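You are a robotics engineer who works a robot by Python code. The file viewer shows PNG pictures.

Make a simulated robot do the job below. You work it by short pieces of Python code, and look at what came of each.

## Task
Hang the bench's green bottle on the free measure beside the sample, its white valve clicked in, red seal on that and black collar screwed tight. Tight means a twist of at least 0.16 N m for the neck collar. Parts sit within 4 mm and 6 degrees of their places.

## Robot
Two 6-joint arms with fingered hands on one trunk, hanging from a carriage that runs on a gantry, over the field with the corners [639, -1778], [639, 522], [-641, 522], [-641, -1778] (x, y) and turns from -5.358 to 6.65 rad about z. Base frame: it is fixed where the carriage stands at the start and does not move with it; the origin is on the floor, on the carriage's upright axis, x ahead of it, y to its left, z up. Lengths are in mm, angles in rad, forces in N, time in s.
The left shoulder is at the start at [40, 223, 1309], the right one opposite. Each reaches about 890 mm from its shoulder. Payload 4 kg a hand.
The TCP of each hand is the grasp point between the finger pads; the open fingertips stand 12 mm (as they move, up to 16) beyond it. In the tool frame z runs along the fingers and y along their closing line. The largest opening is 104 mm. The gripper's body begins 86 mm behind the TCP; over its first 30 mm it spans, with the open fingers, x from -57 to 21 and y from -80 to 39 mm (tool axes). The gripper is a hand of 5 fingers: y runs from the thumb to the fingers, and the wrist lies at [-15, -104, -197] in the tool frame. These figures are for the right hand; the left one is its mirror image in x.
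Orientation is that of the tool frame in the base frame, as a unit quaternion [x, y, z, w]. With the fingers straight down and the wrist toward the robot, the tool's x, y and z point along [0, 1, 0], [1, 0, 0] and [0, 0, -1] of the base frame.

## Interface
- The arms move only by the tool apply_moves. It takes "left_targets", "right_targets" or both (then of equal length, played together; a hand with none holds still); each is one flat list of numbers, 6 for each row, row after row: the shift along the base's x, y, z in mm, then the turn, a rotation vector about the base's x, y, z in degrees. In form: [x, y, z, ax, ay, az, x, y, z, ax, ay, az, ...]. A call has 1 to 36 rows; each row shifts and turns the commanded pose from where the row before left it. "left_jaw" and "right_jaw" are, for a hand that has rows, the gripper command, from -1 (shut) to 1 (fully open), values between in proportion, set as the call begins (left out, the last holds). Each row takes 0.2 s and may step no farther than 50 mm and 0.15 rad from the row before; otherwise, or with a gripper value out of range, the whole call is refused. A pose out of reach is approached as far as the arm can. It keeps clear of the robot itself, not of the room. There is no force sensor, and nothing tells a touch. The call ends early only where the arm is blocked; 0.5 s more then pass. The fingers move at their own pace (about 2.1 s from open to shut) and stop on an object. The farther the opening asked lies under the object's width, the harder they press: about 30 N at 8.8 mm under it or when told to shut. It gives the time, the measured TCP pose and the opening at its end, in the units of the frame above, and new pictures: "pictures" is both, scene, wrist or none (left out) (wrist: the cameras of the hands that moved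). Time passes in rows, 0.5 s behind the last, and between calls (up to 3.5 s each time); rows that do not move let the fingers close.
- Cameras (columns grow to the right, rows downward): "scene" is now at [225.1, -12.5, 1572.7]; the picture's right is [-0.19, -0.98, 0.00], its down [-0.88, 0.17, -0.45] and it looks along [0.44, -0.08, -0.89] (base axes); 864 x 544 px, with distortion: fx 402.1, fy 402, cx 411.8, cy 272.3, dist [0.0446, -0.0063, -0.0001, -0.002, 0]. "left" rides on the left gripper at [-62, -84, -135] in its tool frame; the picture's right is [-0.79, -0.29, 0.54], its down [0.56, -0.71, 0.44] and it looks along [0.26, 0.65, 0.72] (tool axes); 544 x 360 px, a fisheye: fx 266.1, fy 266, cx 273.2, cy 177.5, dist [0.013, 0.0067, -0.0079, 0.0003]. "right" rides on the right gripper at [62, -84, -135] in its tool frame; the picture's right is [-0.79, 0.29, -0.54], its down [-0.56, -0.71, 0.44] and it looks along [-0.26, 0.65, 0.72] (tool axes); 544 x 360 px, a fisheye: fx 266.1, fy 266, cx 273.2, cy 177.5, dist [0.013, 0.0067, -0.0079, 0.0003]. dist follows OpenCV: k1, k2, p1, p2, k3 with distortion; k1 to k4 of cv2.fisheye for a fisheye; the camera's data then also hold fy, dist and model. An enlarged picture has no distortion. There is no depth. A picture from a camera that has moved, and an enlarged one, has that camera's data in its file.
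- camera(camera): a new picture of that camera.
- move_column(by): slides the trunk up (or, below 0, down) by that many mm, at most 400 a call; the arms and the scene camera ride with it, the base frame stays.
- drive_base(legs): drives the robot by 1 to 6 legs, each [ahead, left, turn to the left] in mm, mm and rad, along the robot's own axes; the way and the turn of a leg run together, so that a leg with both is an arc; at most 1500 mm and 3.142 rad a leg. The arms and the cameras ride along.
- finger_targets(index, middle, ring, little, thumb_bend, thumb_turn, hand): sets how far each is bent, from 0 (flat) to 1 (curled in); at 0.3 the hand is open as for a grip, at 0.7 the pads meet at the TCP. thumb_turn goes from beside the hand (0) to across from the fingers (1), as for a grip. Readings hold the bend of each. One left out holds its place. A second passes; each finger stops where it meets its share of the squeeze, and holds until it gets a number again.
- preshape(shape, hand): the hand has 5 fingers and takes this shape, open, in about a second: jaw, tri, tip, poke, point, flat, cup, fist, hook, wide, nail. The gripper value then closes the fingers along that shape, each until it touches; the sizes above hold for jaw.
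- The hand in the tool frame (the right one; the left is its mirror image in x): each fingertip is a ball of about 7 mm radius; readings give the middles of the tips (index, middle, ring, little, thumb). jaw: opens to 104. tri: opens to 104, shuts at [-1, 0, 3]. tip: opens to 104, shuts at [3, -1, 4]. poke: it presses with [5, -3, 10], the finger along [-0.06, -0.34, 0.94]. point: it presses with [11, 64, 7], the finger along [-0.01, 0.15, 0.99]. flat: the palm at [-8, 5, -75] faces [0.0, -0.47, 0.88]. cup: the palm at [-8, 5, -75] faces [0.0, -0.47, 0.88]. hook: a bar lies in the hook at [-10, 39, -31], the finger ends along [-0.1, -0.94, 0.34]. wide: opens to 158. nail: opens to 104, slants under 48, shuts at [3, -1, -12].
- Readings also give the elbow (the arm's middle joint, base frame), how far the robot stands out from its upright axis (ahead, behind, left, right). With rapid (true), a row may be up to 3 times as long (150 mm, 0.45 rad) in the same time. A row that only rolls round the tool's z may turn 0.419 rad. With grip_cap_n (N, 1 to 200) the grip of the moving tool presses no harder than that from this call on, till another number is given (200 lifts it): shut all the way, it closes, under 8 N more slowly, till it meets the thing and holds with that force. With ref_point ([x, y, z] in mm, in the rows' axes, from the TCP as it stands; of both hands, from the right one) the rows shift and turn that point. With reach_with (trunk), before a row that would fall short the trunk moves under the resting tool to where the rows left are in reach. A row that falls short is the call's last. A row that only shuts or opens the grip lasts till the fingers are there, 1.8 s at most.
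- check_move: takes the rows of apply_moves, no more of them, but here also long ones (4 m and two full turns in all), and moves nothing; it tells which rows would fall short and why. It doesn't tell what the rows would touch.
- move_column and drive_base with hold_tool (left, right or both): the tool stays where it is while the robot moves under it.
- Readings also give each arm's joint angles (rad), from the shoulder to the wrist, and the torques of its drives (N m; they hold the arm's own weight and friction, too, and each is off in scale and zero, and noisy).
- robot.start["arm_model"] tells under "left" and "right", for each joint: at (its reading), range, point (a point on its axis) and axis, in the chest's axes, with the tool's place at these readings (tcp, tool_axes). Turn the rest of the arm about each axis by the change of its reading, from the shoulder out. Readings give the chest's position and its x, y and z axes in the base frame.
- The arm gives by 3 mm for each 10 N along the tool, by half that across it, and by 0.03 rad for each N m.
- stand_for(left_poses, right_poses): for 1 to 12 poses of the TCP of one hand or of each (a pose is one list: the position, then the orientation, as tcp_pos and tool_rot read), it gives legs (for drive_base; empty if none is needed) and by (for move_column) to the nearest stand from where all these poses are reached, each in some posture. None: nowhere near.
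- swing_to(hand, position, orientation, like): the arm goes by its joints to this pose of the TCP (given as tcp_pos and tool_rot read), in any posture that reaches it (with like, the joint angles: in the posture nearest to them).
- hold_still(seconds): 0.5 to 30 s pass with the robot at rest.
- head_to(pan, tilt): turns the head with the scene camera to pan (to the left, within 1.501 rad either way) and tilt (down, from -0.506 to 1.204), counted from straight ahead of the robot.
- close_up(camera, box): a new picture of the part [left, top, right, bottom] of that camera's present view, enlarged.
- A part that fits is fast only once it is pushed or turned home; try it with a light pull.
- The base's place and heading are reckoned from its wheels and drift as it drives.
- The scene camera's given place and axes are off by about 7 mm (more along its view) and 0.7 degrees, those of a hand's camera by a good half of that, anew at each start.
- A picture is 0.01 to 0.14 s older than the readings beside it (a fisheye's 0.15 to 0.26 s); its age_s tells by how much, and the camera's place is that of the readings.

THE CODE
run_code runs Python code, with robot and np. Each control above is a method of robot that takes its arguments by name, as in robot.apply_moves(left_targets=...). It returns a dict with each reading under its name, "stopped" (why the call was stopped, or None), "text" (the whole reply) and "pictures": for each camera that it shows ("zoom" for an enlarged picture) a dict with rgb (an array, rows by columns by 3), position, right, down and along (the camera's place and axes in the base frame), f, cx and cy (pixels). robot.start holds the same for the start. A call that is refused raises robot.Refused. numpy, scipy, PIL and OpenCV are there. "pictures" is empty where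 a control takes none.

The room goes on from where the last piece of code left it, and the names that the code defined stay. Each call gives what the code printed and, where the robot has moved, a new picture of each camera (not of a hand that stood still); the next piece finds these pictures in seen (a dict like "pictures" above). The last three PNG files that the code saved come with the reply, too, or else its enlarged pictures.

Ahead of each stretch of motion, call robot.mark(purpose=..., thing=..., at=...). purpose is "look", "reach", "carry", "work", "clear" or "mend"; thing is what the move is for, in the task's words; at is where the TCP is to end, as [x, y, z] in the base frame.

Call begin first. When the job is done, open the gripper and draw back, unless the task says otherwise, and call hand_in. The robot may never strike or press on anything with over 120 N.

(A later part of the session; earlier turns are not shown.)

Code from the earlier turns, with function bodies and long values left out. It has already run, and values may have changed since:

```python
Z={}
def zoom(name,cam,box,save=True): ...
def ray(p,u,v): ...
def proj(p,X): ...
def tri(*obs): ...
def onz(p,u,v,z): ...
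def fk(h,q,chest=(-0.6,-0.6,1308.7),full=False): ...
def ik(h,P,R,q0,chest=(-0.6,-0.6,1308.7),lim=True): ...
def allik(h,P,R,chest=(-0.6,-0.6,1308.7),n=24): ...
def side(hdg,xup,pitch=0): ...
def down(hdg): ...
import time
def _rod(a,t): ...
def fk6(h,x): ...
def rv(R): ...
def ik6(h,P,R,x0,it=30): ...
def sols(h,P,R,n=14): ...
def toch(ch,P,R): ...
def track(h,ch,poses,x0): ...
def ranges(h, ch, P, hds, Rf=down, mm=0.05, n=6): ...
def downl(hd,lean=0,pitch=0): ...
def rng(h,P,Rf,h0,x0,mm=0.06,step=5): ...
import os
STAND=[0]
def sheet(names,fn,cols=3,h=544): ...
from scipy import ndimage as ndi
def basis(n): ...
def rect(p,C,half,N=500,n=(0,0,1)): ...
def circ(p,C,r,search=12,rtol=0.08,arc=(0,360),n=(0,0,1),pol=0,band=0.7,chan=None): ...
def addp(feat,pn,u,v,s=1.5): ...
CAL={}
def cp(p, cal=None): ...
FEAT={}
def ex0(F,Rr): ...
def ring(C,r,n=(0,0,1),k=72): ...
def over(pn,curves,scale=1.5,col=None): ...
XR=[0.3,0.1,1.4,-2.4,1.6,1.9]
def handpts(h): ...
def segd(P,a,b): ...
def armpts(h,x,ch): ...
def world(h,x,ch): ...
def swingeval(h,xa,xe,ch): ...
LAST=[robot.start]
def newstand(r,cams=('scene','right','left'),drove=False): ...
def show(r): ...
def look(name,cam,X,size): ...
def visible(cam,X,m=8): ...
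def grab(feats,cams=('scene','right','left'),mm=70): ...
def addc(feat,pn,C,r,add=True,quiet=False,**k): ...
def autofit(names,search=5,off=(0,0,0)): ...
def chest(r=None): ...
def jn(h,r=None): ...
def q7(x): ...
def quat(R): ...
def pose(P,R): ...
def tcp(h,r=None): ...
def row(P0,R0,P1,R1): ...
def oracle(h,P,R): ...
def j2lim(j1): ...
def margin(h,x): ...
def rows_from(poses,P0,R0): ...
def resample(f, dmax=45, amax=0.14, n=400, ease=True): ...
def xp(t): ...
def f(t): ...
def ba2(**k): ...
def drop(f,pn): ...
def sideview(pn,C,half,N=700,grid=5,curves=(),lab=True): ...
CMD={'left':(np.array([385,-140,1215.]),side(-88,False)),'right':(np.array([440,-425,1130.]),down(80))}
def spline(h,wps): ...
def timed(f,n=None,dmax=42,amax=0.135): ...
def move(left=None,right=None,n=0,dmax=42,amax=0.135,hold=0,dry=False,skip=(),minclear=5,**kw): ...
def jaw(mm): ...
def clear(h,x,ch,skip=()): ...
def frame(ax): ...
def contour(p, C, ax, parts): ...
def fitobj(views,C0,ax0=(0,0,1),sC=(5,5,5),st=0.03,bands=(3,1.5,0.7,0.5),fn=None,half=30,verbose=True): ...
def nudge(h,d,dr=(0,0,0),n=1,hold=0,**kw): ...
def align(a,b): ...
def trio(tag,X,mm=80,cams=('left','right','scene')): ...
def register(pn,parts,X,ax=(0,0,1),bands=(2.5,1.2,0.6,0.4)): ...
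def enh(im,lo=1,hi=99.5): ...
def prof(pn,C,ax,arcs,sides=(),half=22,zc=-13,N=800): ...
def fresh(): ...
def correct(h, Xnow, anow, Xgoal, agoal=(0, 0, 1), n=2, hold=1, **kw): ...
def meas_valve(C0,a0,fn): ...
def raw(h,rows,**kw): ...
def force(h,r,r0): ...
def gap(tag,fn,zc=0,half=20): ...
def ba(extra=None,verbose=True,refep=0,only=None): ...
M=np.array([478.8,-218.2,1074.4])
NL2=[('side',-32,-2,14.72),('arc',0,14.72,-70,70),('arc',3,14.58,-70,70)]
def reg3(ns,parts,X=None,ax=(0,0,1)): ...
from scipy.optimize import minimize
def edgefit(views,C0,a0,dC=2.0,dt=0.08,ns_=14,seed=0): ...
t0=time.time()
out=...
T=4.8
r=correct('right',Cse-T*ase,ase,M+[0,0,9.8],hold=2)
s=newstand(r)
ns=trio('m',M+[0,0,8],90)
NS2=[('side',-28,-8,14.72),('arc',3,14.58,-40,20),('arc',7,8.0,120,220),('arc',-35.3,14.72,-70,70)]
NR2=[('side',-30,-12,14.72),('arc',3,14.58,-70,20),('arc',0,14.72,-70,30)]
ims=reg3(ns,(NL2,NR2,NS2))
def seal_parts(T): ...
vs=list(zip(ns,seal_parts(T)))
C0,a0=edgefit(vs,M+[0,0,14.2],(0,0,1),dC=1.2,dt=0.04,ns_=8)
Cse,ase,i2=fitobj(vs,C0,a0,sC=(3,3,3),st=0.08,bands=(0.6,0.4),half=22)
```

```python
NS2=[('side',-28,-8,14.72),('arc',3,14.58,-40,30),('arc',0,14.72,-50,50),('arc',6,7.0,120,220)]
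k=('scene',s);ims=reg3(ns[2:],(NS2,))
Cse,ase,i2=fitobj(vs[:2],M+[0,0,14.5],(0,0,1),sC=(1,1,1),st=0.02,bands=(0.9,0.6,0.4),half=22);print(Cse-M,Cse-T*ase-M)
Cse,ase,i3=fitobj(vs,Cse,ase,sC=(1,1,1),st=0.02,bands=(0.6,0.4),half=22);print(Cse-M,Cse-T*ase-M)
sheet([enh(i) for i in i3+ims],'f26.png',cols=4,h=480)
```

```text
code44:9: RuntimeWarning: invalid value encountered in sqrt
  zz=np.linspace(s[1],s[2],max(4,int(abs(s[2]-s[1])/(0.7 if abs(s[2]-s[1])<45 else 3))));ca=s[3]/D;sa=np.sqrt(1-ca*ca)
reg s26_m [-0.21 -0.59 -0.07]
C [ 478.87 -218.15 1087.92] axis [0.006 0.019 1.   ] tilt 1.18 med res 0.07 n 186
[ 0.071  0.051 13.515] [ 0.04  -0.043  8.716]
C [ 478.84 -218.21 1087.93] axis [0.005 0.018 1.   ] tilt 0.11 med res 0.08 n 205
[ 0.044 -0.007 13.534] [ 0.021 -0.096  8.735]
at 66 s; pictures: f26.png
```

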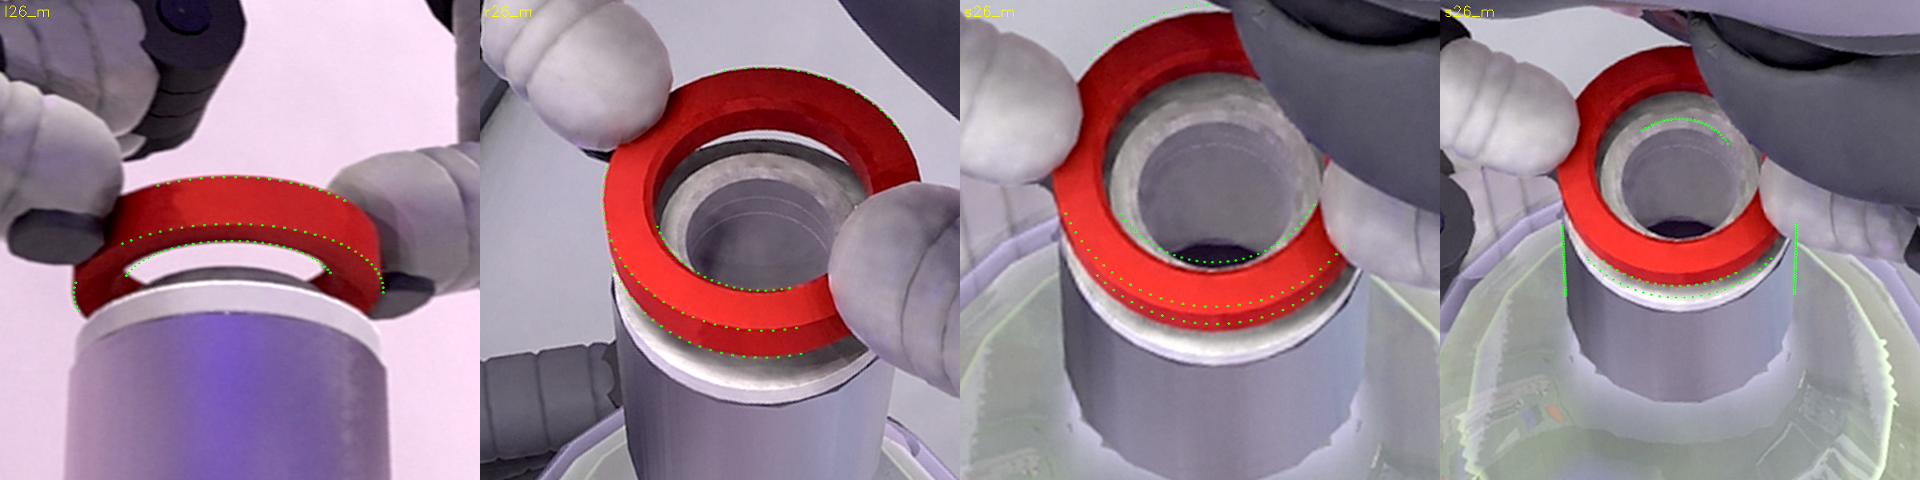

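```python
r0=LAST[0];robot.mark(purpose='carry',thing='red seal',at=[483,-216,1075])
r=raw('right',[0,0,-2.2,0,0,0]*3+[0]*6*2);print(force('right',r,r0),r['right_fingertips'])
s=newstand(r);ns=trio('m',M+[0,0,5],85);reg3(ns[:1],(NL2,))
sheet([enh(sideview(n,M+[0,0,5],26)[0]) for n in ns],'g27.png',h=640)
```

```text
right at [ 483.3 -217.2 1075.4] off [-0.1 -0.1 -0.5] [-0.14 -0.22 -0.03] open 22.6 stopped None tq [9.53, -1.1, 0.04, 4.95, 0.58, -0.33, -0.08] t 67.3
[ 0.4  0.7 -0.8] [[7.2, 16.8, -12.0], [-10.4, -3.2, -56.7], [-27.1, -4.5, -63.4], [-42.3, -8.5, -68.7], [-0.6, -20.6, -13.2]]
reg l27_m [ 2.26  0.77 -0.09]
at 67 s; pictures: scene, right, g27.png
```

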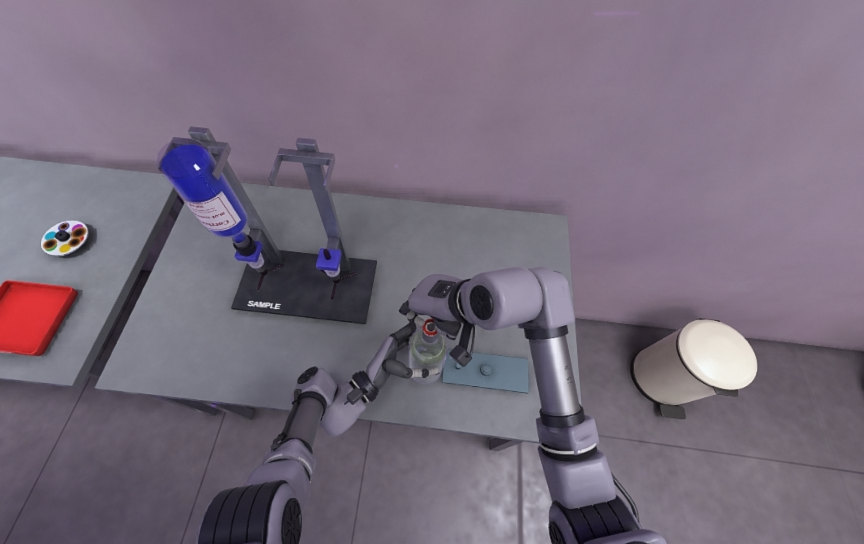

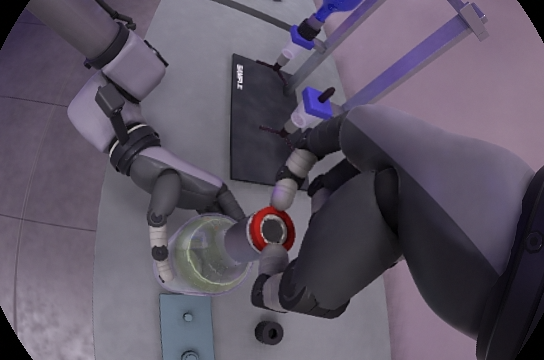

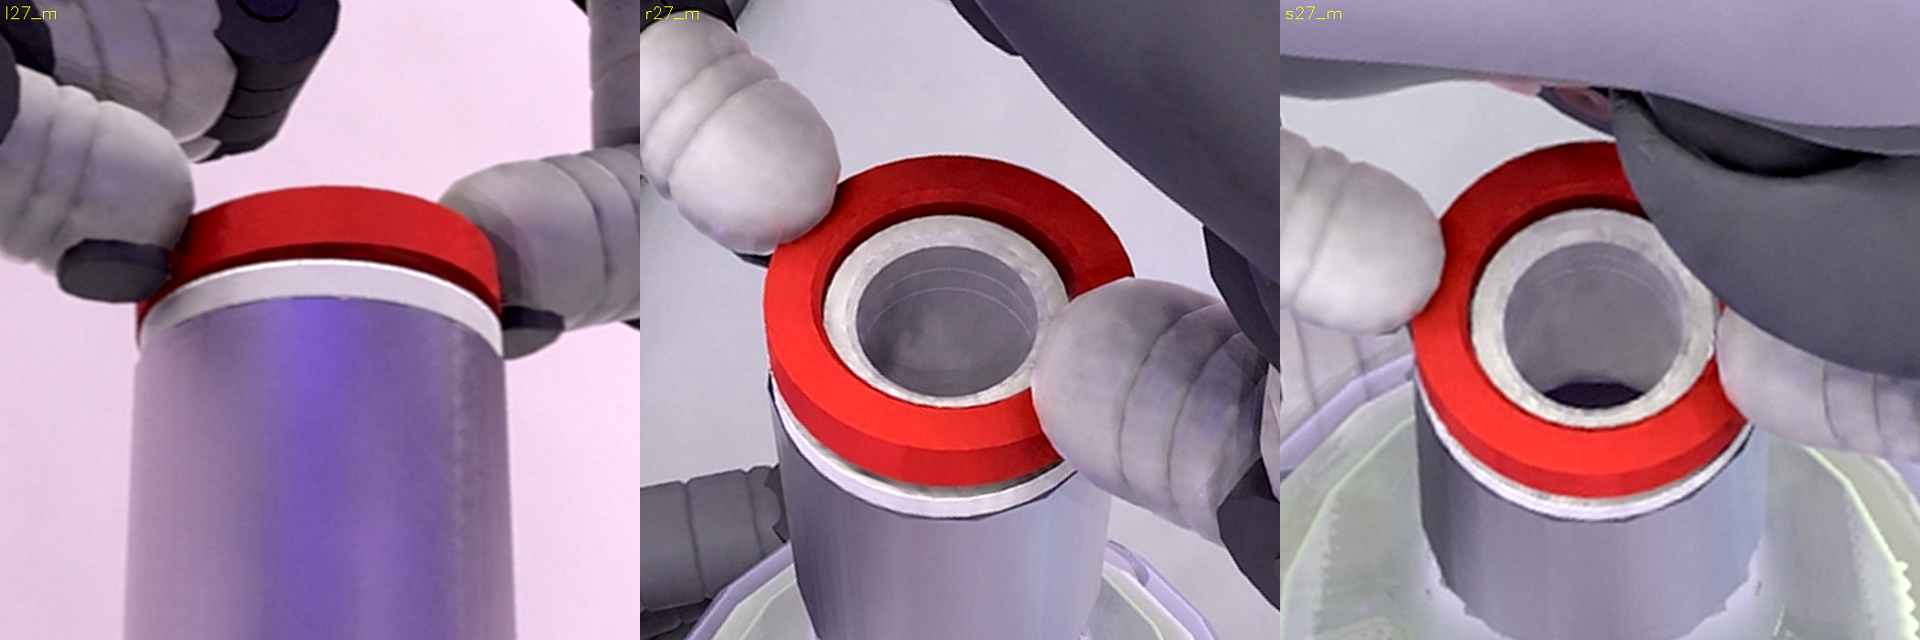

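```python
robot.mark(purpose='work',thing='red seal',at=[483,-216,1073])
r=raw('right',[0,0,-2,0,0,0]*2+[0]*6*2);print(force('right',r,r0),r['right_fingertips'])
s=newstand(r);ns=trio('m',M+[0,0,5],85);reg3(ns[:1],(NL2,))
sheet([enh(sideview(n,M+[0,0,5],26)[0]) for n in ns],'g28.png',h=640)
```

```text
right at [ 482.8 -217.1 1074.4] off [-0.6 -0.   2.5] [-0.14 -0.22 -0.03] open 23.6 stopped None tq [7.66, -0.65, 0.01, 3.36, 0.25, -0.04, -0.07] t 68.6
[ 0.   1.  -5.1] [[7.4, 16.3, -12.5], [-10.4, -3.2, -56.7], [-27.1, -4.5, -63.4], [-42.3, -8.5, -68.7], [-0.6, -20.6, -13.2]]
reg l28_m [ 2.09  0.58 -0.03]
at 69 s; pictures: scene, g28.png
```

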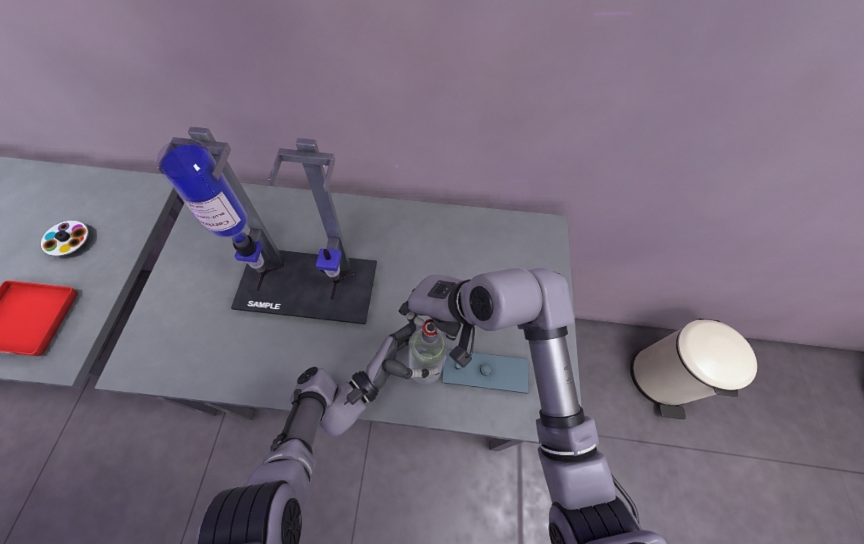

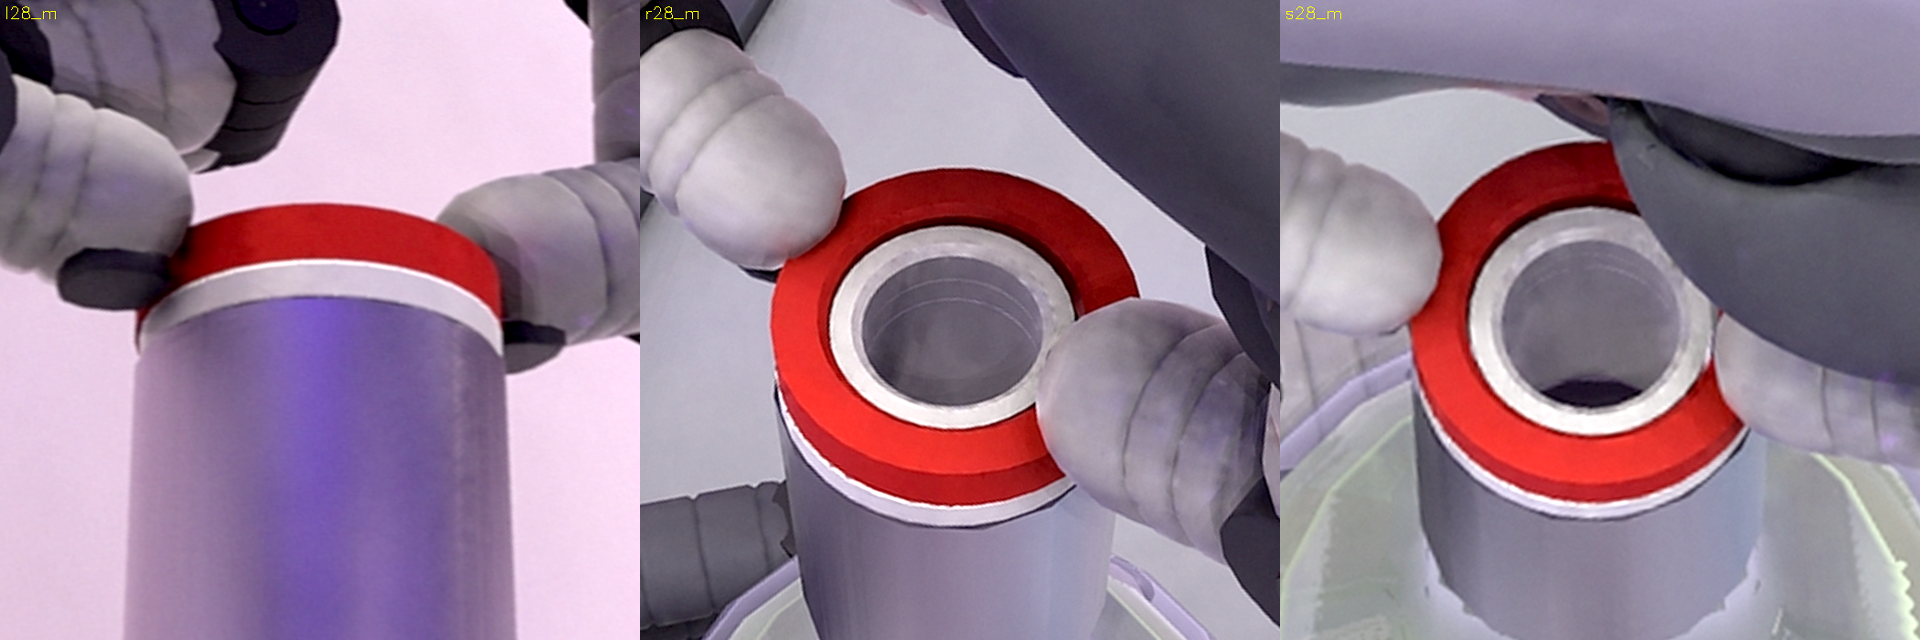

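```python
r=raw('right',[0,0,-2,0,0,0]+[0]*6+[0,0,3.5,0,0,0]+[0,0,2.5,0,0,0]+[0,0,1.5,0,0,0]+[0]*6*2);print(force('right',r,r0),r['right_fingertips'])
s=newstand(r);ns=trio('m',M+[0,0,5],85);reg3(ns[:1],(NL2,))
sheet([enh(sideview(n,M+[0,0,5],26)[0]) for n in ns],'g29.png',h=640)
```

```text
right at [ 483.2 -218.4 1076.5] off [-0.2 -1.3 -0.9] [-0.11 -0.11 -0.04] open 22.7 stopped None tq [9.95, -0.66, 0.06, 5.16, 0.53, -0.47, -0.12] t 70.5
[ 1.1 -0.  -0.1] [[7.7, 17.5, -12.2], [-10.4, -3.2, -56.7], [-27.1, -4.5, -63.4], [-42.3, -8.5, -68.7], [1.1, -21.5, -13.5]]
reg l29_m [ 1.82  0.76 -0.02]
at 70 s; pictures: scene, g29.png
```

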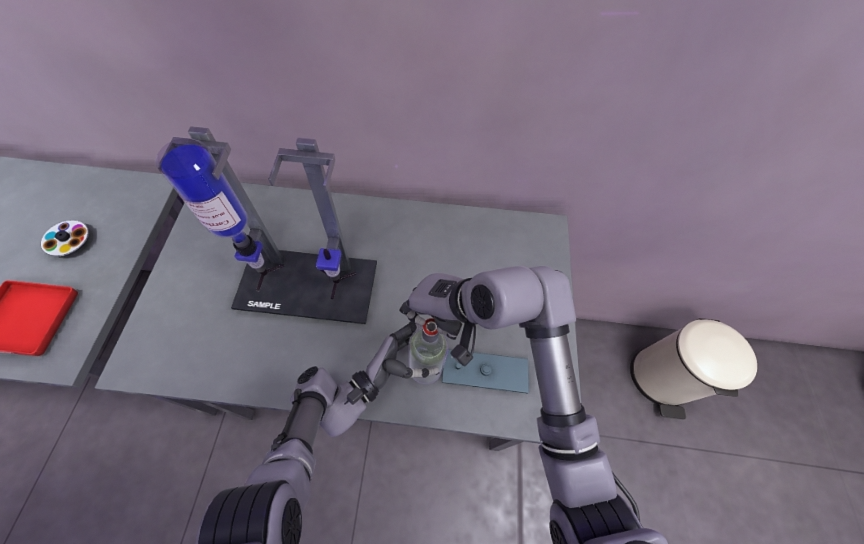

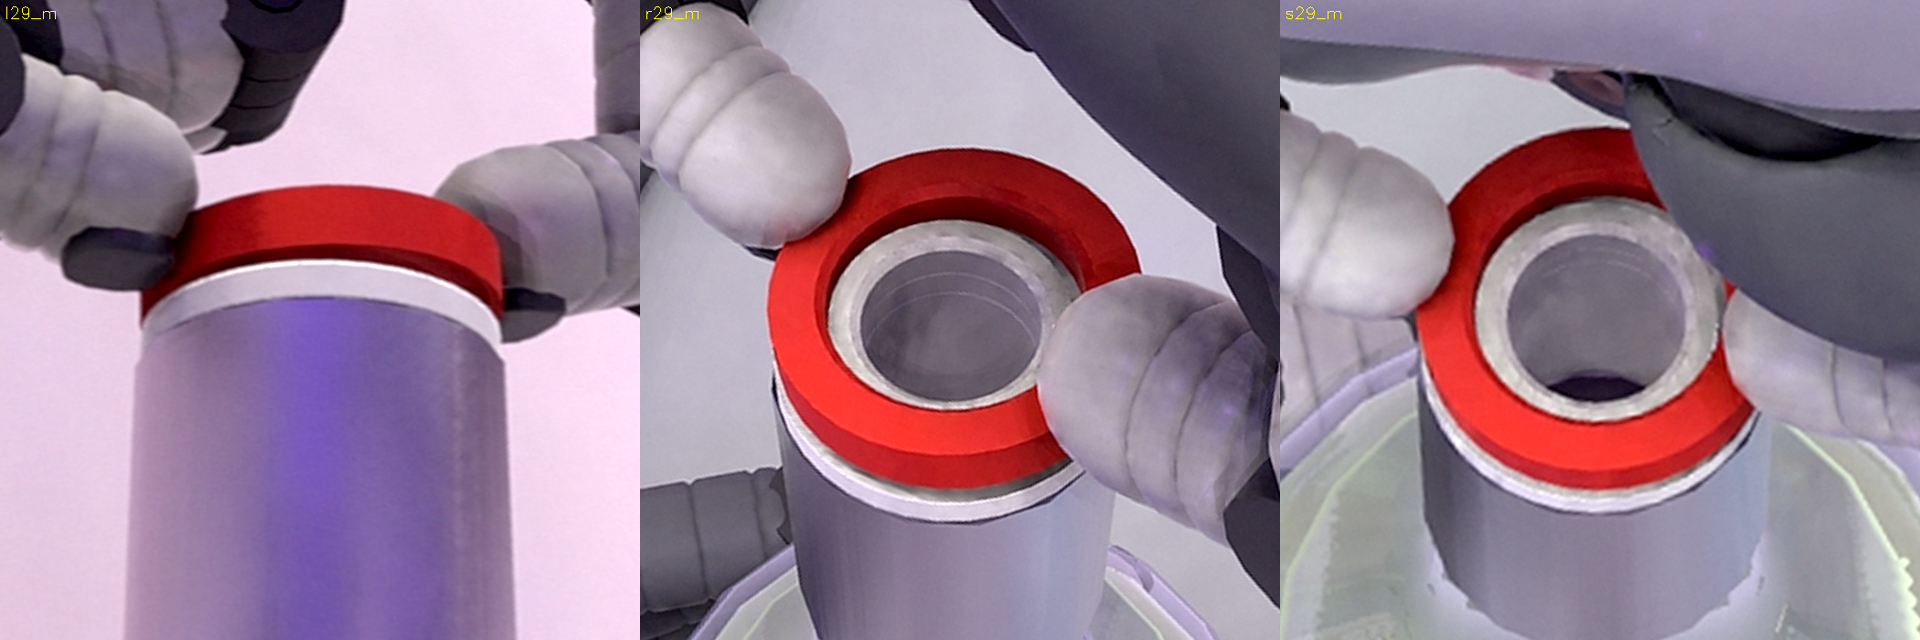

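```python
r=raw('right',[0,0.4,4,0,0,0, 0,0.4,4,0,0,0, 0,0,-2,0,0,0]+[0]*6*2);print(force('right',r,r0),r['right_fingertips'])
s=newstand(r);ns=trio('m',M+[0,0,8],90);ims=reg3(ns[:2],(NL2,NR2))
vs=list(zip(ns,seal_parts(T)))
Cse,ase,i2=fitobj(vs[:2],M+[0.3,-0.2,15],(0,0,1),sC=(1,1,1),st=0.03,bands=(1.2,0.9,0.6,0.4),half=22);print(Cse-M,Cse-T*ase-M)
sheet([enh(i) for i in i2]+[enh(sideview(ns[2],M+[0,0,8],22)[0])],'f30.png',cols=3,h=600)
```

```text
right at [ 482.8 -215.5 1083.2] off [-0.6  0.8 -0.2] [-0.08  0.   -0.04] open 22.6 stopped None tq [9.77, -1.4, 0.1, 5.01, 0.76, -0.3, -0.06] t 72.0
[ 0.1  1.1 -0.2] [[7.7, 17.5, -12.2], [-10.4, -3.2, -56.7], [-27.1, -4.5, -63.4], [-42.3, -8.5, -68.7], [1.1, -21.5, -13.5]]
reg l30_m [ 2.18  0.78 -0.07]
reg r30_m [ 1.73 -0.05 -1.15]
C [ 479.46 -217.39 1089.66] axis [-0.026  0.084  0.996] tilt 5.02 med res 0.08 n 188
[ 0.659  0.81  15.261] [ 0.785  0.409 10.48 ]
at 72 s; pictures: scene, right, f30.png
```

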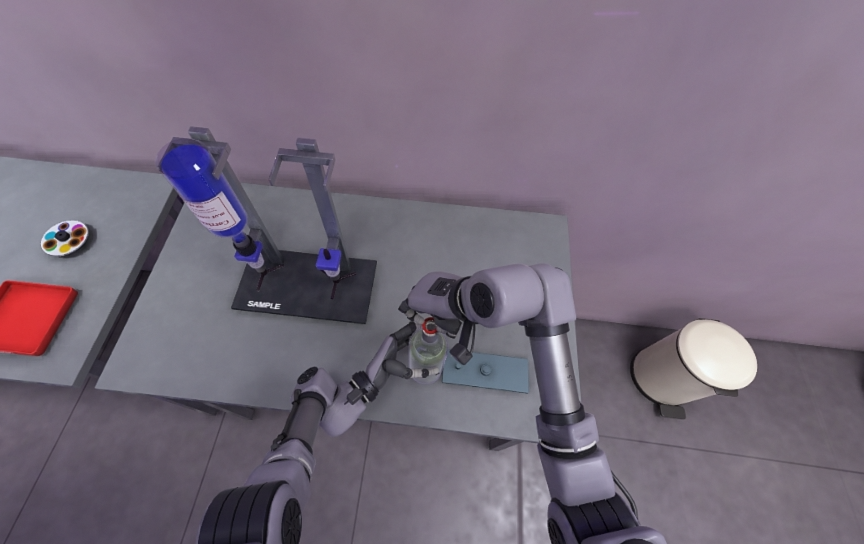

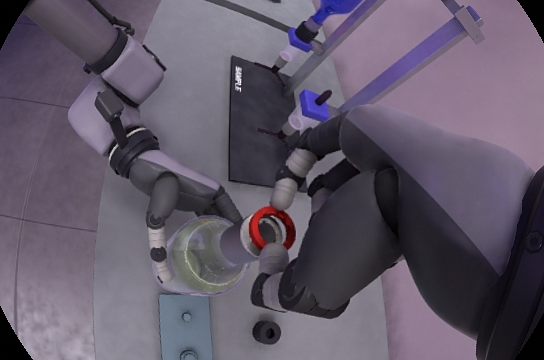

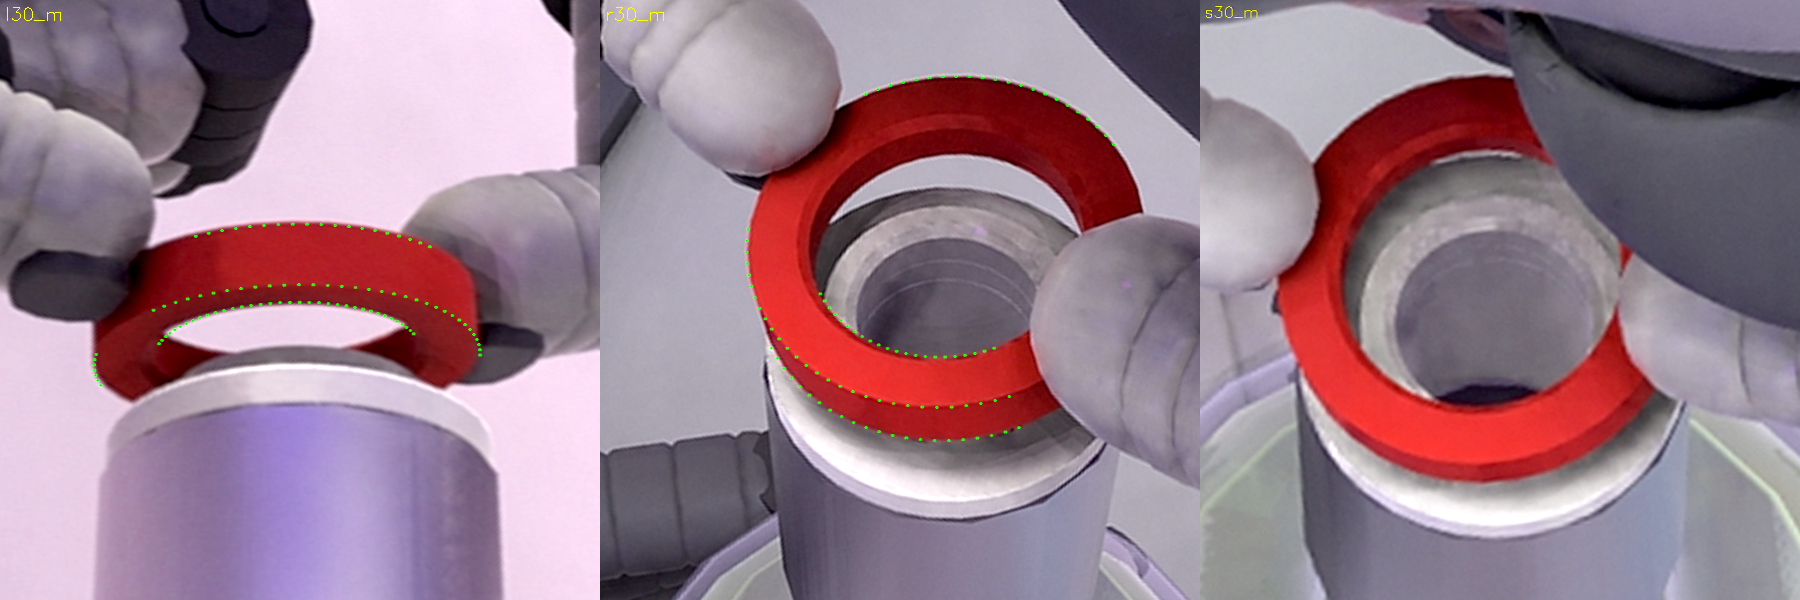

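```python
r=raw('right',[-0.6,-0.5,-1.5,0,0,0, 0,0,-2.5,0,0,0, 0,0,-3,0,0,0, 0,0,-2.5,0,0,0]+[0]*6)
g=gap('v','gap0.png',zc=4,half=24);os.remove('gap0.png')
Cq,aq,_=fitobj([('l%d_v'%STAND[0],[('arc',0,14.81,-25,50)])],M+[0,0,8],sC=(0.05,0.05,2),st=0.001,bands=(2.5,1,0.5),verbose=False);print('seal top',Cq-M)
if Cq[2]-M[2]<10:
    r=raw('right',[0,0,-3,0,0,0, 0,0,-3,0,0,0]+[0]*6*2,right_jaw=-1,grip_cap_n=9);print(force('right',r,r0),r['right_fingertips'])
s=newstand(r);ns=trio('m',M+[0,0,5],85);reg3(ns[:1],(NL2,))
sheet([g]+[enh(sideview(n,M+[0,0,5],26)[0]) for n in ns[:2]],'g31.png',h=640)
```

```text
right at [ 483.2 -216.3 1073.6] off [ 0.4  0.5 -0.3] [-0.14 -0.22 -0.03] open 23.4 stopped None tq [7.89, -0.93, -0.02, 4.08, 0.48, -0.1, -0.06] t 73.5
seal top [-0.005 -0.004  8.118]
right at [ 483.8 -215.8 1074.6] off [1.  1.  6.7] [ 0.31 -0.33  0.1 ] open 24.4 stopped None tq [5.05, 0.99, 0.01, 0.71, -0.62, 0.16, -0.2] t 74.8
[  1.2   0.6 -12.4] [[6.4, 16.6, -13.6], [-10.2, -3.6, -59.1], [-27.3, -5.0, -65.5], [-42.6, -6.9, -70.3], [0.5, -21.3, -12.8]]
reg l32_m [ 0.35 -0.76 -1.4 ]
at 75 s; pictures: scene, right, g31.png
```

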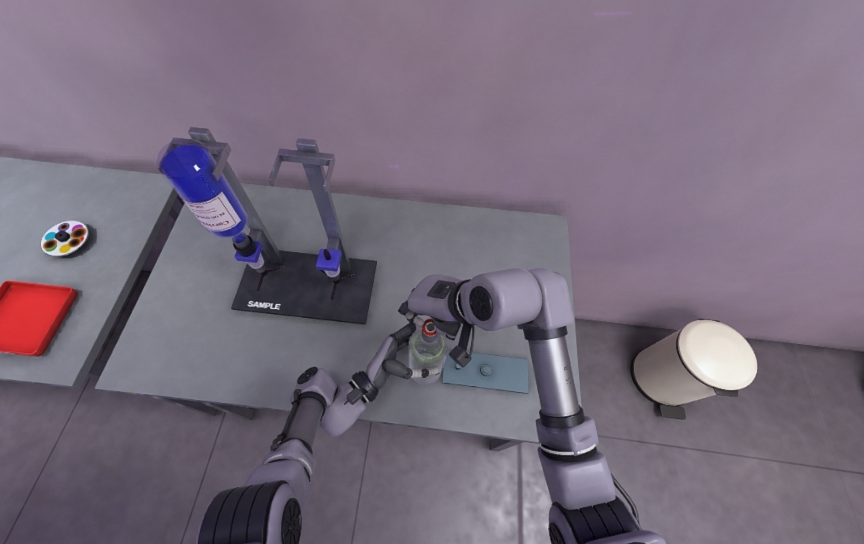

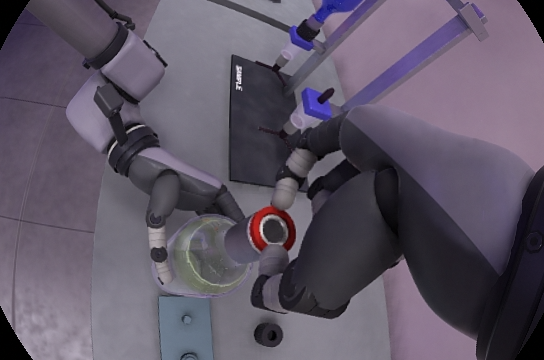

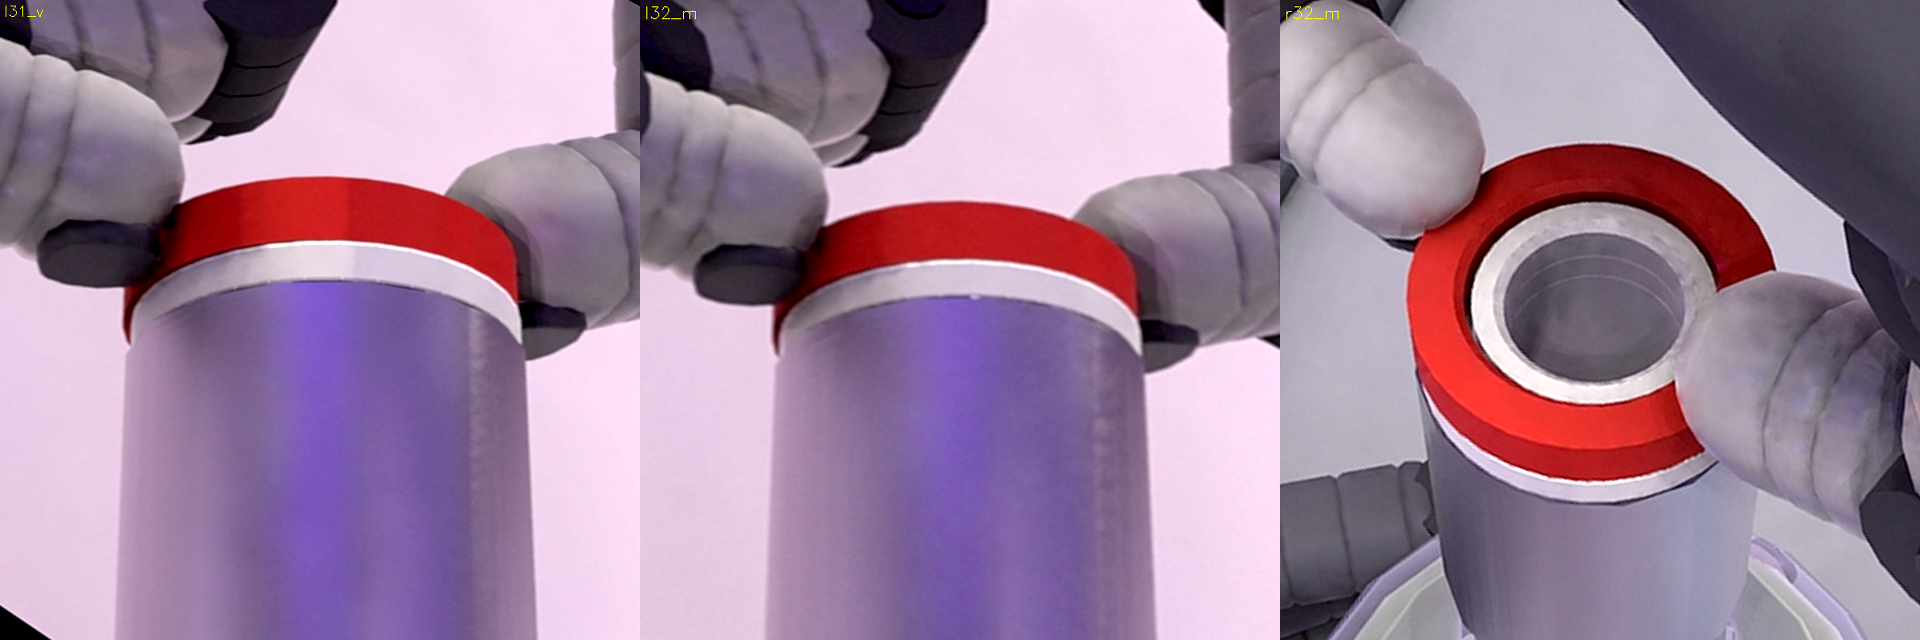

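```python
robot.mark(purpose='clear',thing='red seal',at=[483,-217,1095])
r=raw('right',[0,0,3,0,0,0, 0,0,2,0,0,0, 0,0,1,0,0,0, 0,0,4,0,0,0],right_jaw=jaw(46),grip_cap_n=15)
CO=FEAT['collar'].copy();Rc_=down(40);P0,R0=CMD['right']
robot.mark(purpose='reach',thing='black collar',at=(CO+[0,0,-9]).round().tolist())
W=[(P0+[1,-2,22],R0),(P0+[40,-45,22],down(56)),(np.array([595,-318,1010.]),down(46)),(CO+[0,0,60],Rc_)]
r=move(right=W,n=14,skip=('neck',))
if r:
    r=robot.preshape(shape='tri',hand='right');LAST[0]=r
    s=newstand(r);n='r%d_collar'%s;look(n,'right',CO,90);look('s%d_top'%s,'scene',M,90);look('l%d_top'%s,'left',M,100)
    V=autofit([n],search=5);sheet([n,'s%d_top'%s,'l%d_top'%s]+V,'g33.png',cols=4,h=420)
```

```text
right at [ 484.1 -215.2 1077.3] off [ 1.3  1.6 -0.6] [-0.03 -0.25 -0.03] open 46.4 stopped None tq [9.45, -1.88, 0.09, 5.21, 0.72, -0.24, -0.03] t 76.1
right rows 14 margin 0.11 err 0.0 ('body', 68) end [ 0.31  0.24  0.93 -2.43  0.74  2.34]
right at [ 620.6 -329.8  885. ] off [-0.6  0.2 -1. ] [-0.1   0.05  0.1 ] open 46.6 q [ 0.302  0.236  0.934 -2.433  0.733  2.34 ]
stopped None chest [14.5, -268.8, 1490.1] t 79.5
collar r33_collar [ 622.86 -329.14  826.03] r 20.10 rms 0.03 n 54
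at 80 s; pictures: scene, right, g33.png
```

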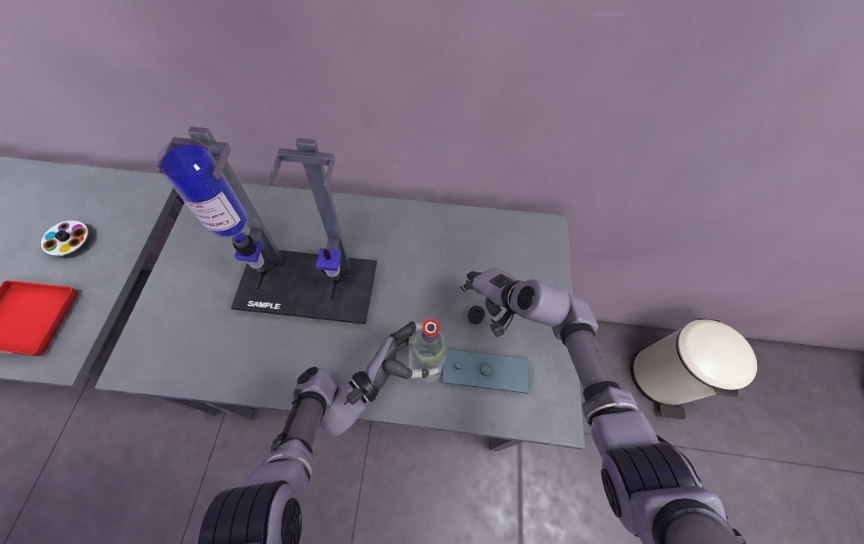

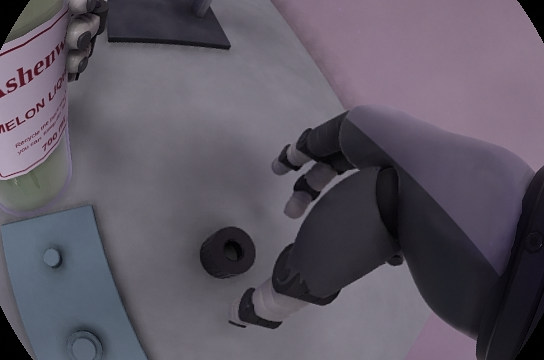

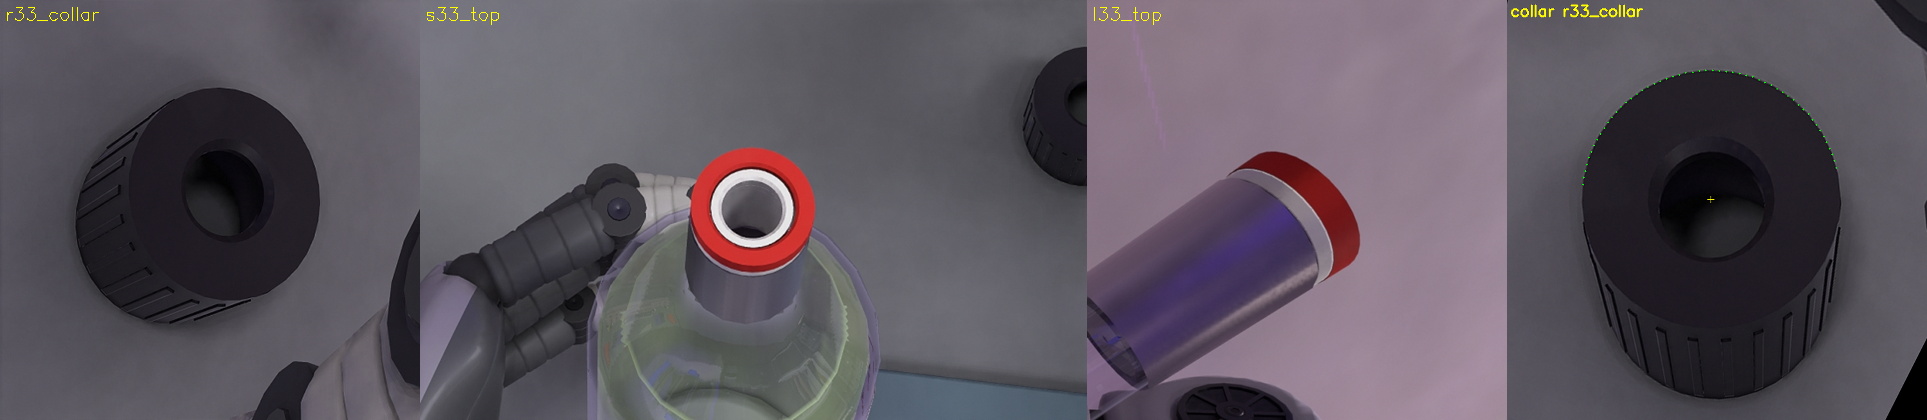

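```python
for k in [k for k in CAL if not isinstance(k,str) and k[1]>=7 and k[0]=='right']: del CAL[k]
ba(ex0,only=('collar','mouth_o','spike','seal_o'))
CO=FEAT['collar'].copy();PC=CO+[0,0,-13]-Rc_@np.array([-1.5,0.7,5.0]);print(PC)
r=move(right=[(PC+[0,0,1],Rc_)],n=6,hold=2,skip=('bench',),right_jaw=jaw(54));print(r['right_fingertips'])
s=newstand(r);n='r%d_collar'%s;look(n,'right',CO-[0,0,10],150)
COLT=[('arc',0,19.9,-170,-20),('arc',0,19.9,170,200),('arc',0,10.0,0,356)]
Cc,ac,im=fitobj([(n,COLT)],CO,sC=(1.5,1.5,1.5),st=0.002,bands=(2,1,0.6,0.4),half=45)
Pt,Rt=tcp('right');print('collar top in tool',Rt.T@(Cc-Pt));sheet([enh(im[0])],'g34.png',h=700)
```

```text
cost 29.9 n 241
scene [-1.766 -0.676  0.879  0.016  0.006  0.002]
right [-2.694  1.042  4.506  0.004  0.002 -0.004]
left [ 2.318 -0.74  -2.996  0.     0.001  0.001]
collar [ 621.45 -329.82  826.91] +- [1.1 0.9 1.3] 19.77
mouth_o [ 479.03 -218.32 1074.48] +- [0.9 0.7 1.1] 14.72
seal_o [ 408.75 -359.26  804.17] +- [1.  0.9 1.3] 14.79
spike [ 648.43   21.51 1013.12] +- [1.  0.9 1.3] 
[ 619.947 -329.126  818.91 ]
right rows 6 margin 0.41 err 0.0 ('body', 58) end [ 0.44  0.18  0.45 -2.13  0.48  1.9 ]
right at [ 619.5 -330.8  819.4] off [-0.4 -1.7 -0.5] [-0.15 -0.06  0.1 ] open 53.9 q [ 0.435  0.175  0.454 -2.135  0.475  1.908]
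stopped None chest [14.4, -268.8, 1490.1] t 82.5
[[9.1, 34.9, 4.0], [-10.4, 33.4, 4.1], [-26.2, -6.9, -54.7], [-41.0, -10.5, -62.1], [-0.9, -35.5, 2.6]]
C [ 628.55 -328.7   819.75] axis [-0.046  0.001  0.999] tilt 2.64 med res 0.08 n 95
collar top in tool [-4.223  8.275 -0.345]
at 83 s; pictures: scene, right, g34.png
```

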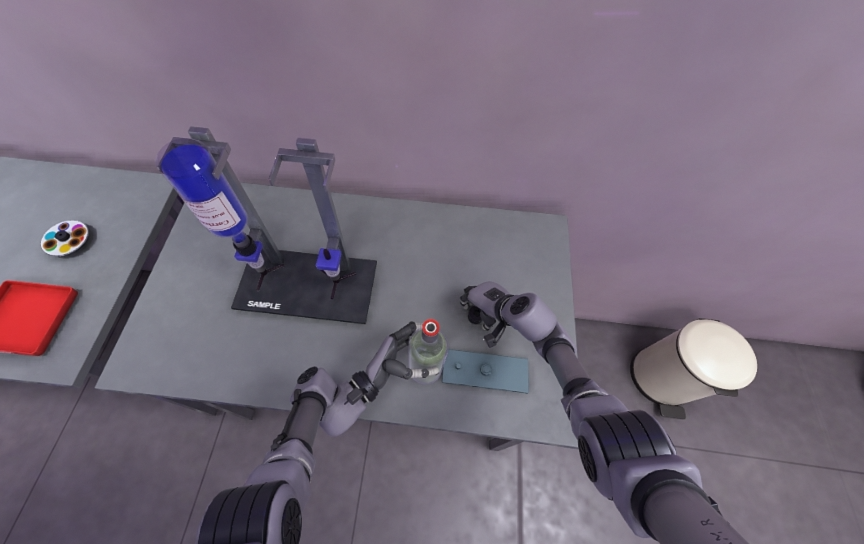

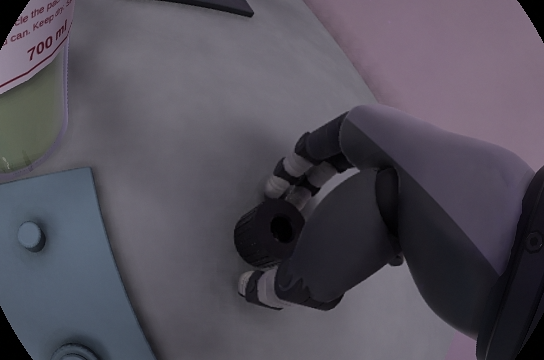

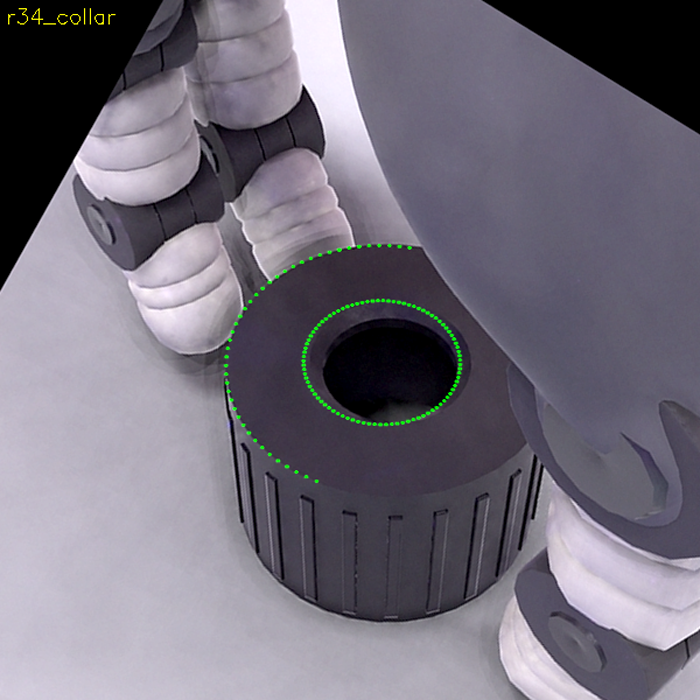

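```python
COLR=[('arc',0,19.8,-175,-90),('arc',-27,19.8,-60,50),('arc',0,19.8,-80,40),('arc',0,9.8,-60,60),('side',-25,-12,20.0,(-1,))]
Cc,ac,im=fitobj([(n,COLR)],CO,sC=(1.5,1.5,0.1),st=0.0005,bands=(2,1,0.6,0.4),half=32)
print('collar top in tool',Rt.T@(Cc-Pt))
sheet([enh(im[0]),prof(n,Cc,(0,0,1),[(0,19.8),(0,9.8),(-2,7.8),(-4,7.8),(-27,19.8)],half=32,zc=-10,N=700)],'g34.png',h=700)
```

```text
C [ 621.48 -330.27  828.29] axis [0.011 0.    1.   ] tilt 0.60 med res 0.05 n 117
collar top in tool [-0.896  1.85  -8.889]
at 83 s; pictures: g34.png
```

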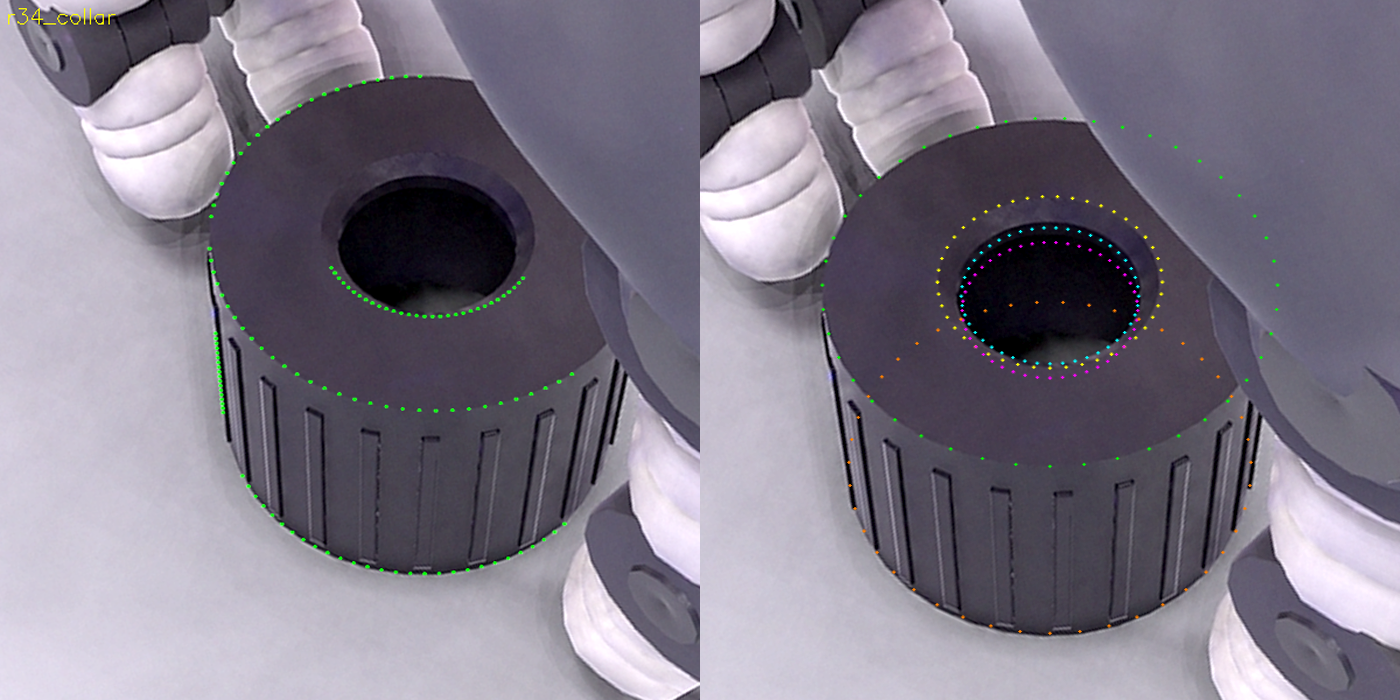

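```python
r=raw('right',[0.6,0.6,0,0,0,0]+[0]*6*4,right_jaw=-1,grip_cap_n=14);print(r['right_fingertips'])
robot.mark(purpose='carry',thing='black collar',at=(M+[0,0,6]).round().tolist())
r=raw('right',[0,0,6,0,0,0, 0,0,14,0,0,0]+[0]*6);print(r['right_fingertips'])
s=newstand(r,cams=('right',));Pt,Rt=tcp('right');X=Pt+Rt@np.array([-1.5,0.7,-8.9]);n='r%d_c'%s;look(n,'right',X-[0,0,10],150)
COLR2=[('arc',0,19.8,-150,-90),('arc',-27,19.8,-60,10),('arc',0,19.8,-80,20),('arc',0,9.8,-60,60),('side',-25,-16,20.0,(-1,))]
Cc,ac,im=fitobj([(n,COLR2)],X,sC=(1.0,1.0,1.0),st=0.03,bands=(2,1,0.6,0.4),half=32)
c_t=Rt.T@(Cc-Pt);a_t=Rt.T@ac;print(c_t,a_t);sheet([enh(im[0])],'g35.png',h=700)
for p_ in (0,-8,-15):
  for z_ in (1105,1080): print(p_,z_,np.array(rng('right',toch(chest(),(M[0],M[1],z_),np.eye(3))[0],lambda a:downl(a,0,p_),65,XR,mm=0.04,step=2.5))+18)
```

```text
right at [ 620.8 -329.5  821.4] off [ 0.3 -1.   1.5] [-0.15 -0.06  0.1 ] open 31.9 stopped None tq [12.51, 3.28, -0.01, 4.24, 0.55, -0.06, -0.07] t 85.0
[[7.2, 21.6, 4.4], [-10.1, 22.4, 3.8], [-26.9, -5.3, -65.5], [-42.5, -8.1, -70.0], [-0.4, -24.7, 3.3]]
right at [ 619.8 -326.2  840. ] off [-0.7  2.3  0.1] [-0.15 -0.06 -0.05] open 31.9 stopped None tq [12.24, 3.34, 0.1, 4.8, 0.63, -0.18, -0.04] t 86.9
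[[7.2, 21.6, 4.4], [-10.1, 22.4, 3.8], [-26.9, -5.3, -65.5], [-42.5, -8.1, -70.0], [-0.4, -24.7, 3.3]]
C [ 618.8  -328.15  850.06] axis [0.032 0.015 0.999] tilt 2.05 med res 0.08 n 96
[ -0.874  -2.028 -10.058] [-0.012  0.034 -0.999]
0 1105 [ 50.5 118. ]
0 1080 [ 50.5 123. ]
-8 1105 [ 45.5 123. ]
-8 1080 [ 43. 128.]
-15 1105 [ 40.5 125.5]
-15 1080 [ 40.5 130.5]
at 87 s; pictures: scene, right, g35.png
```

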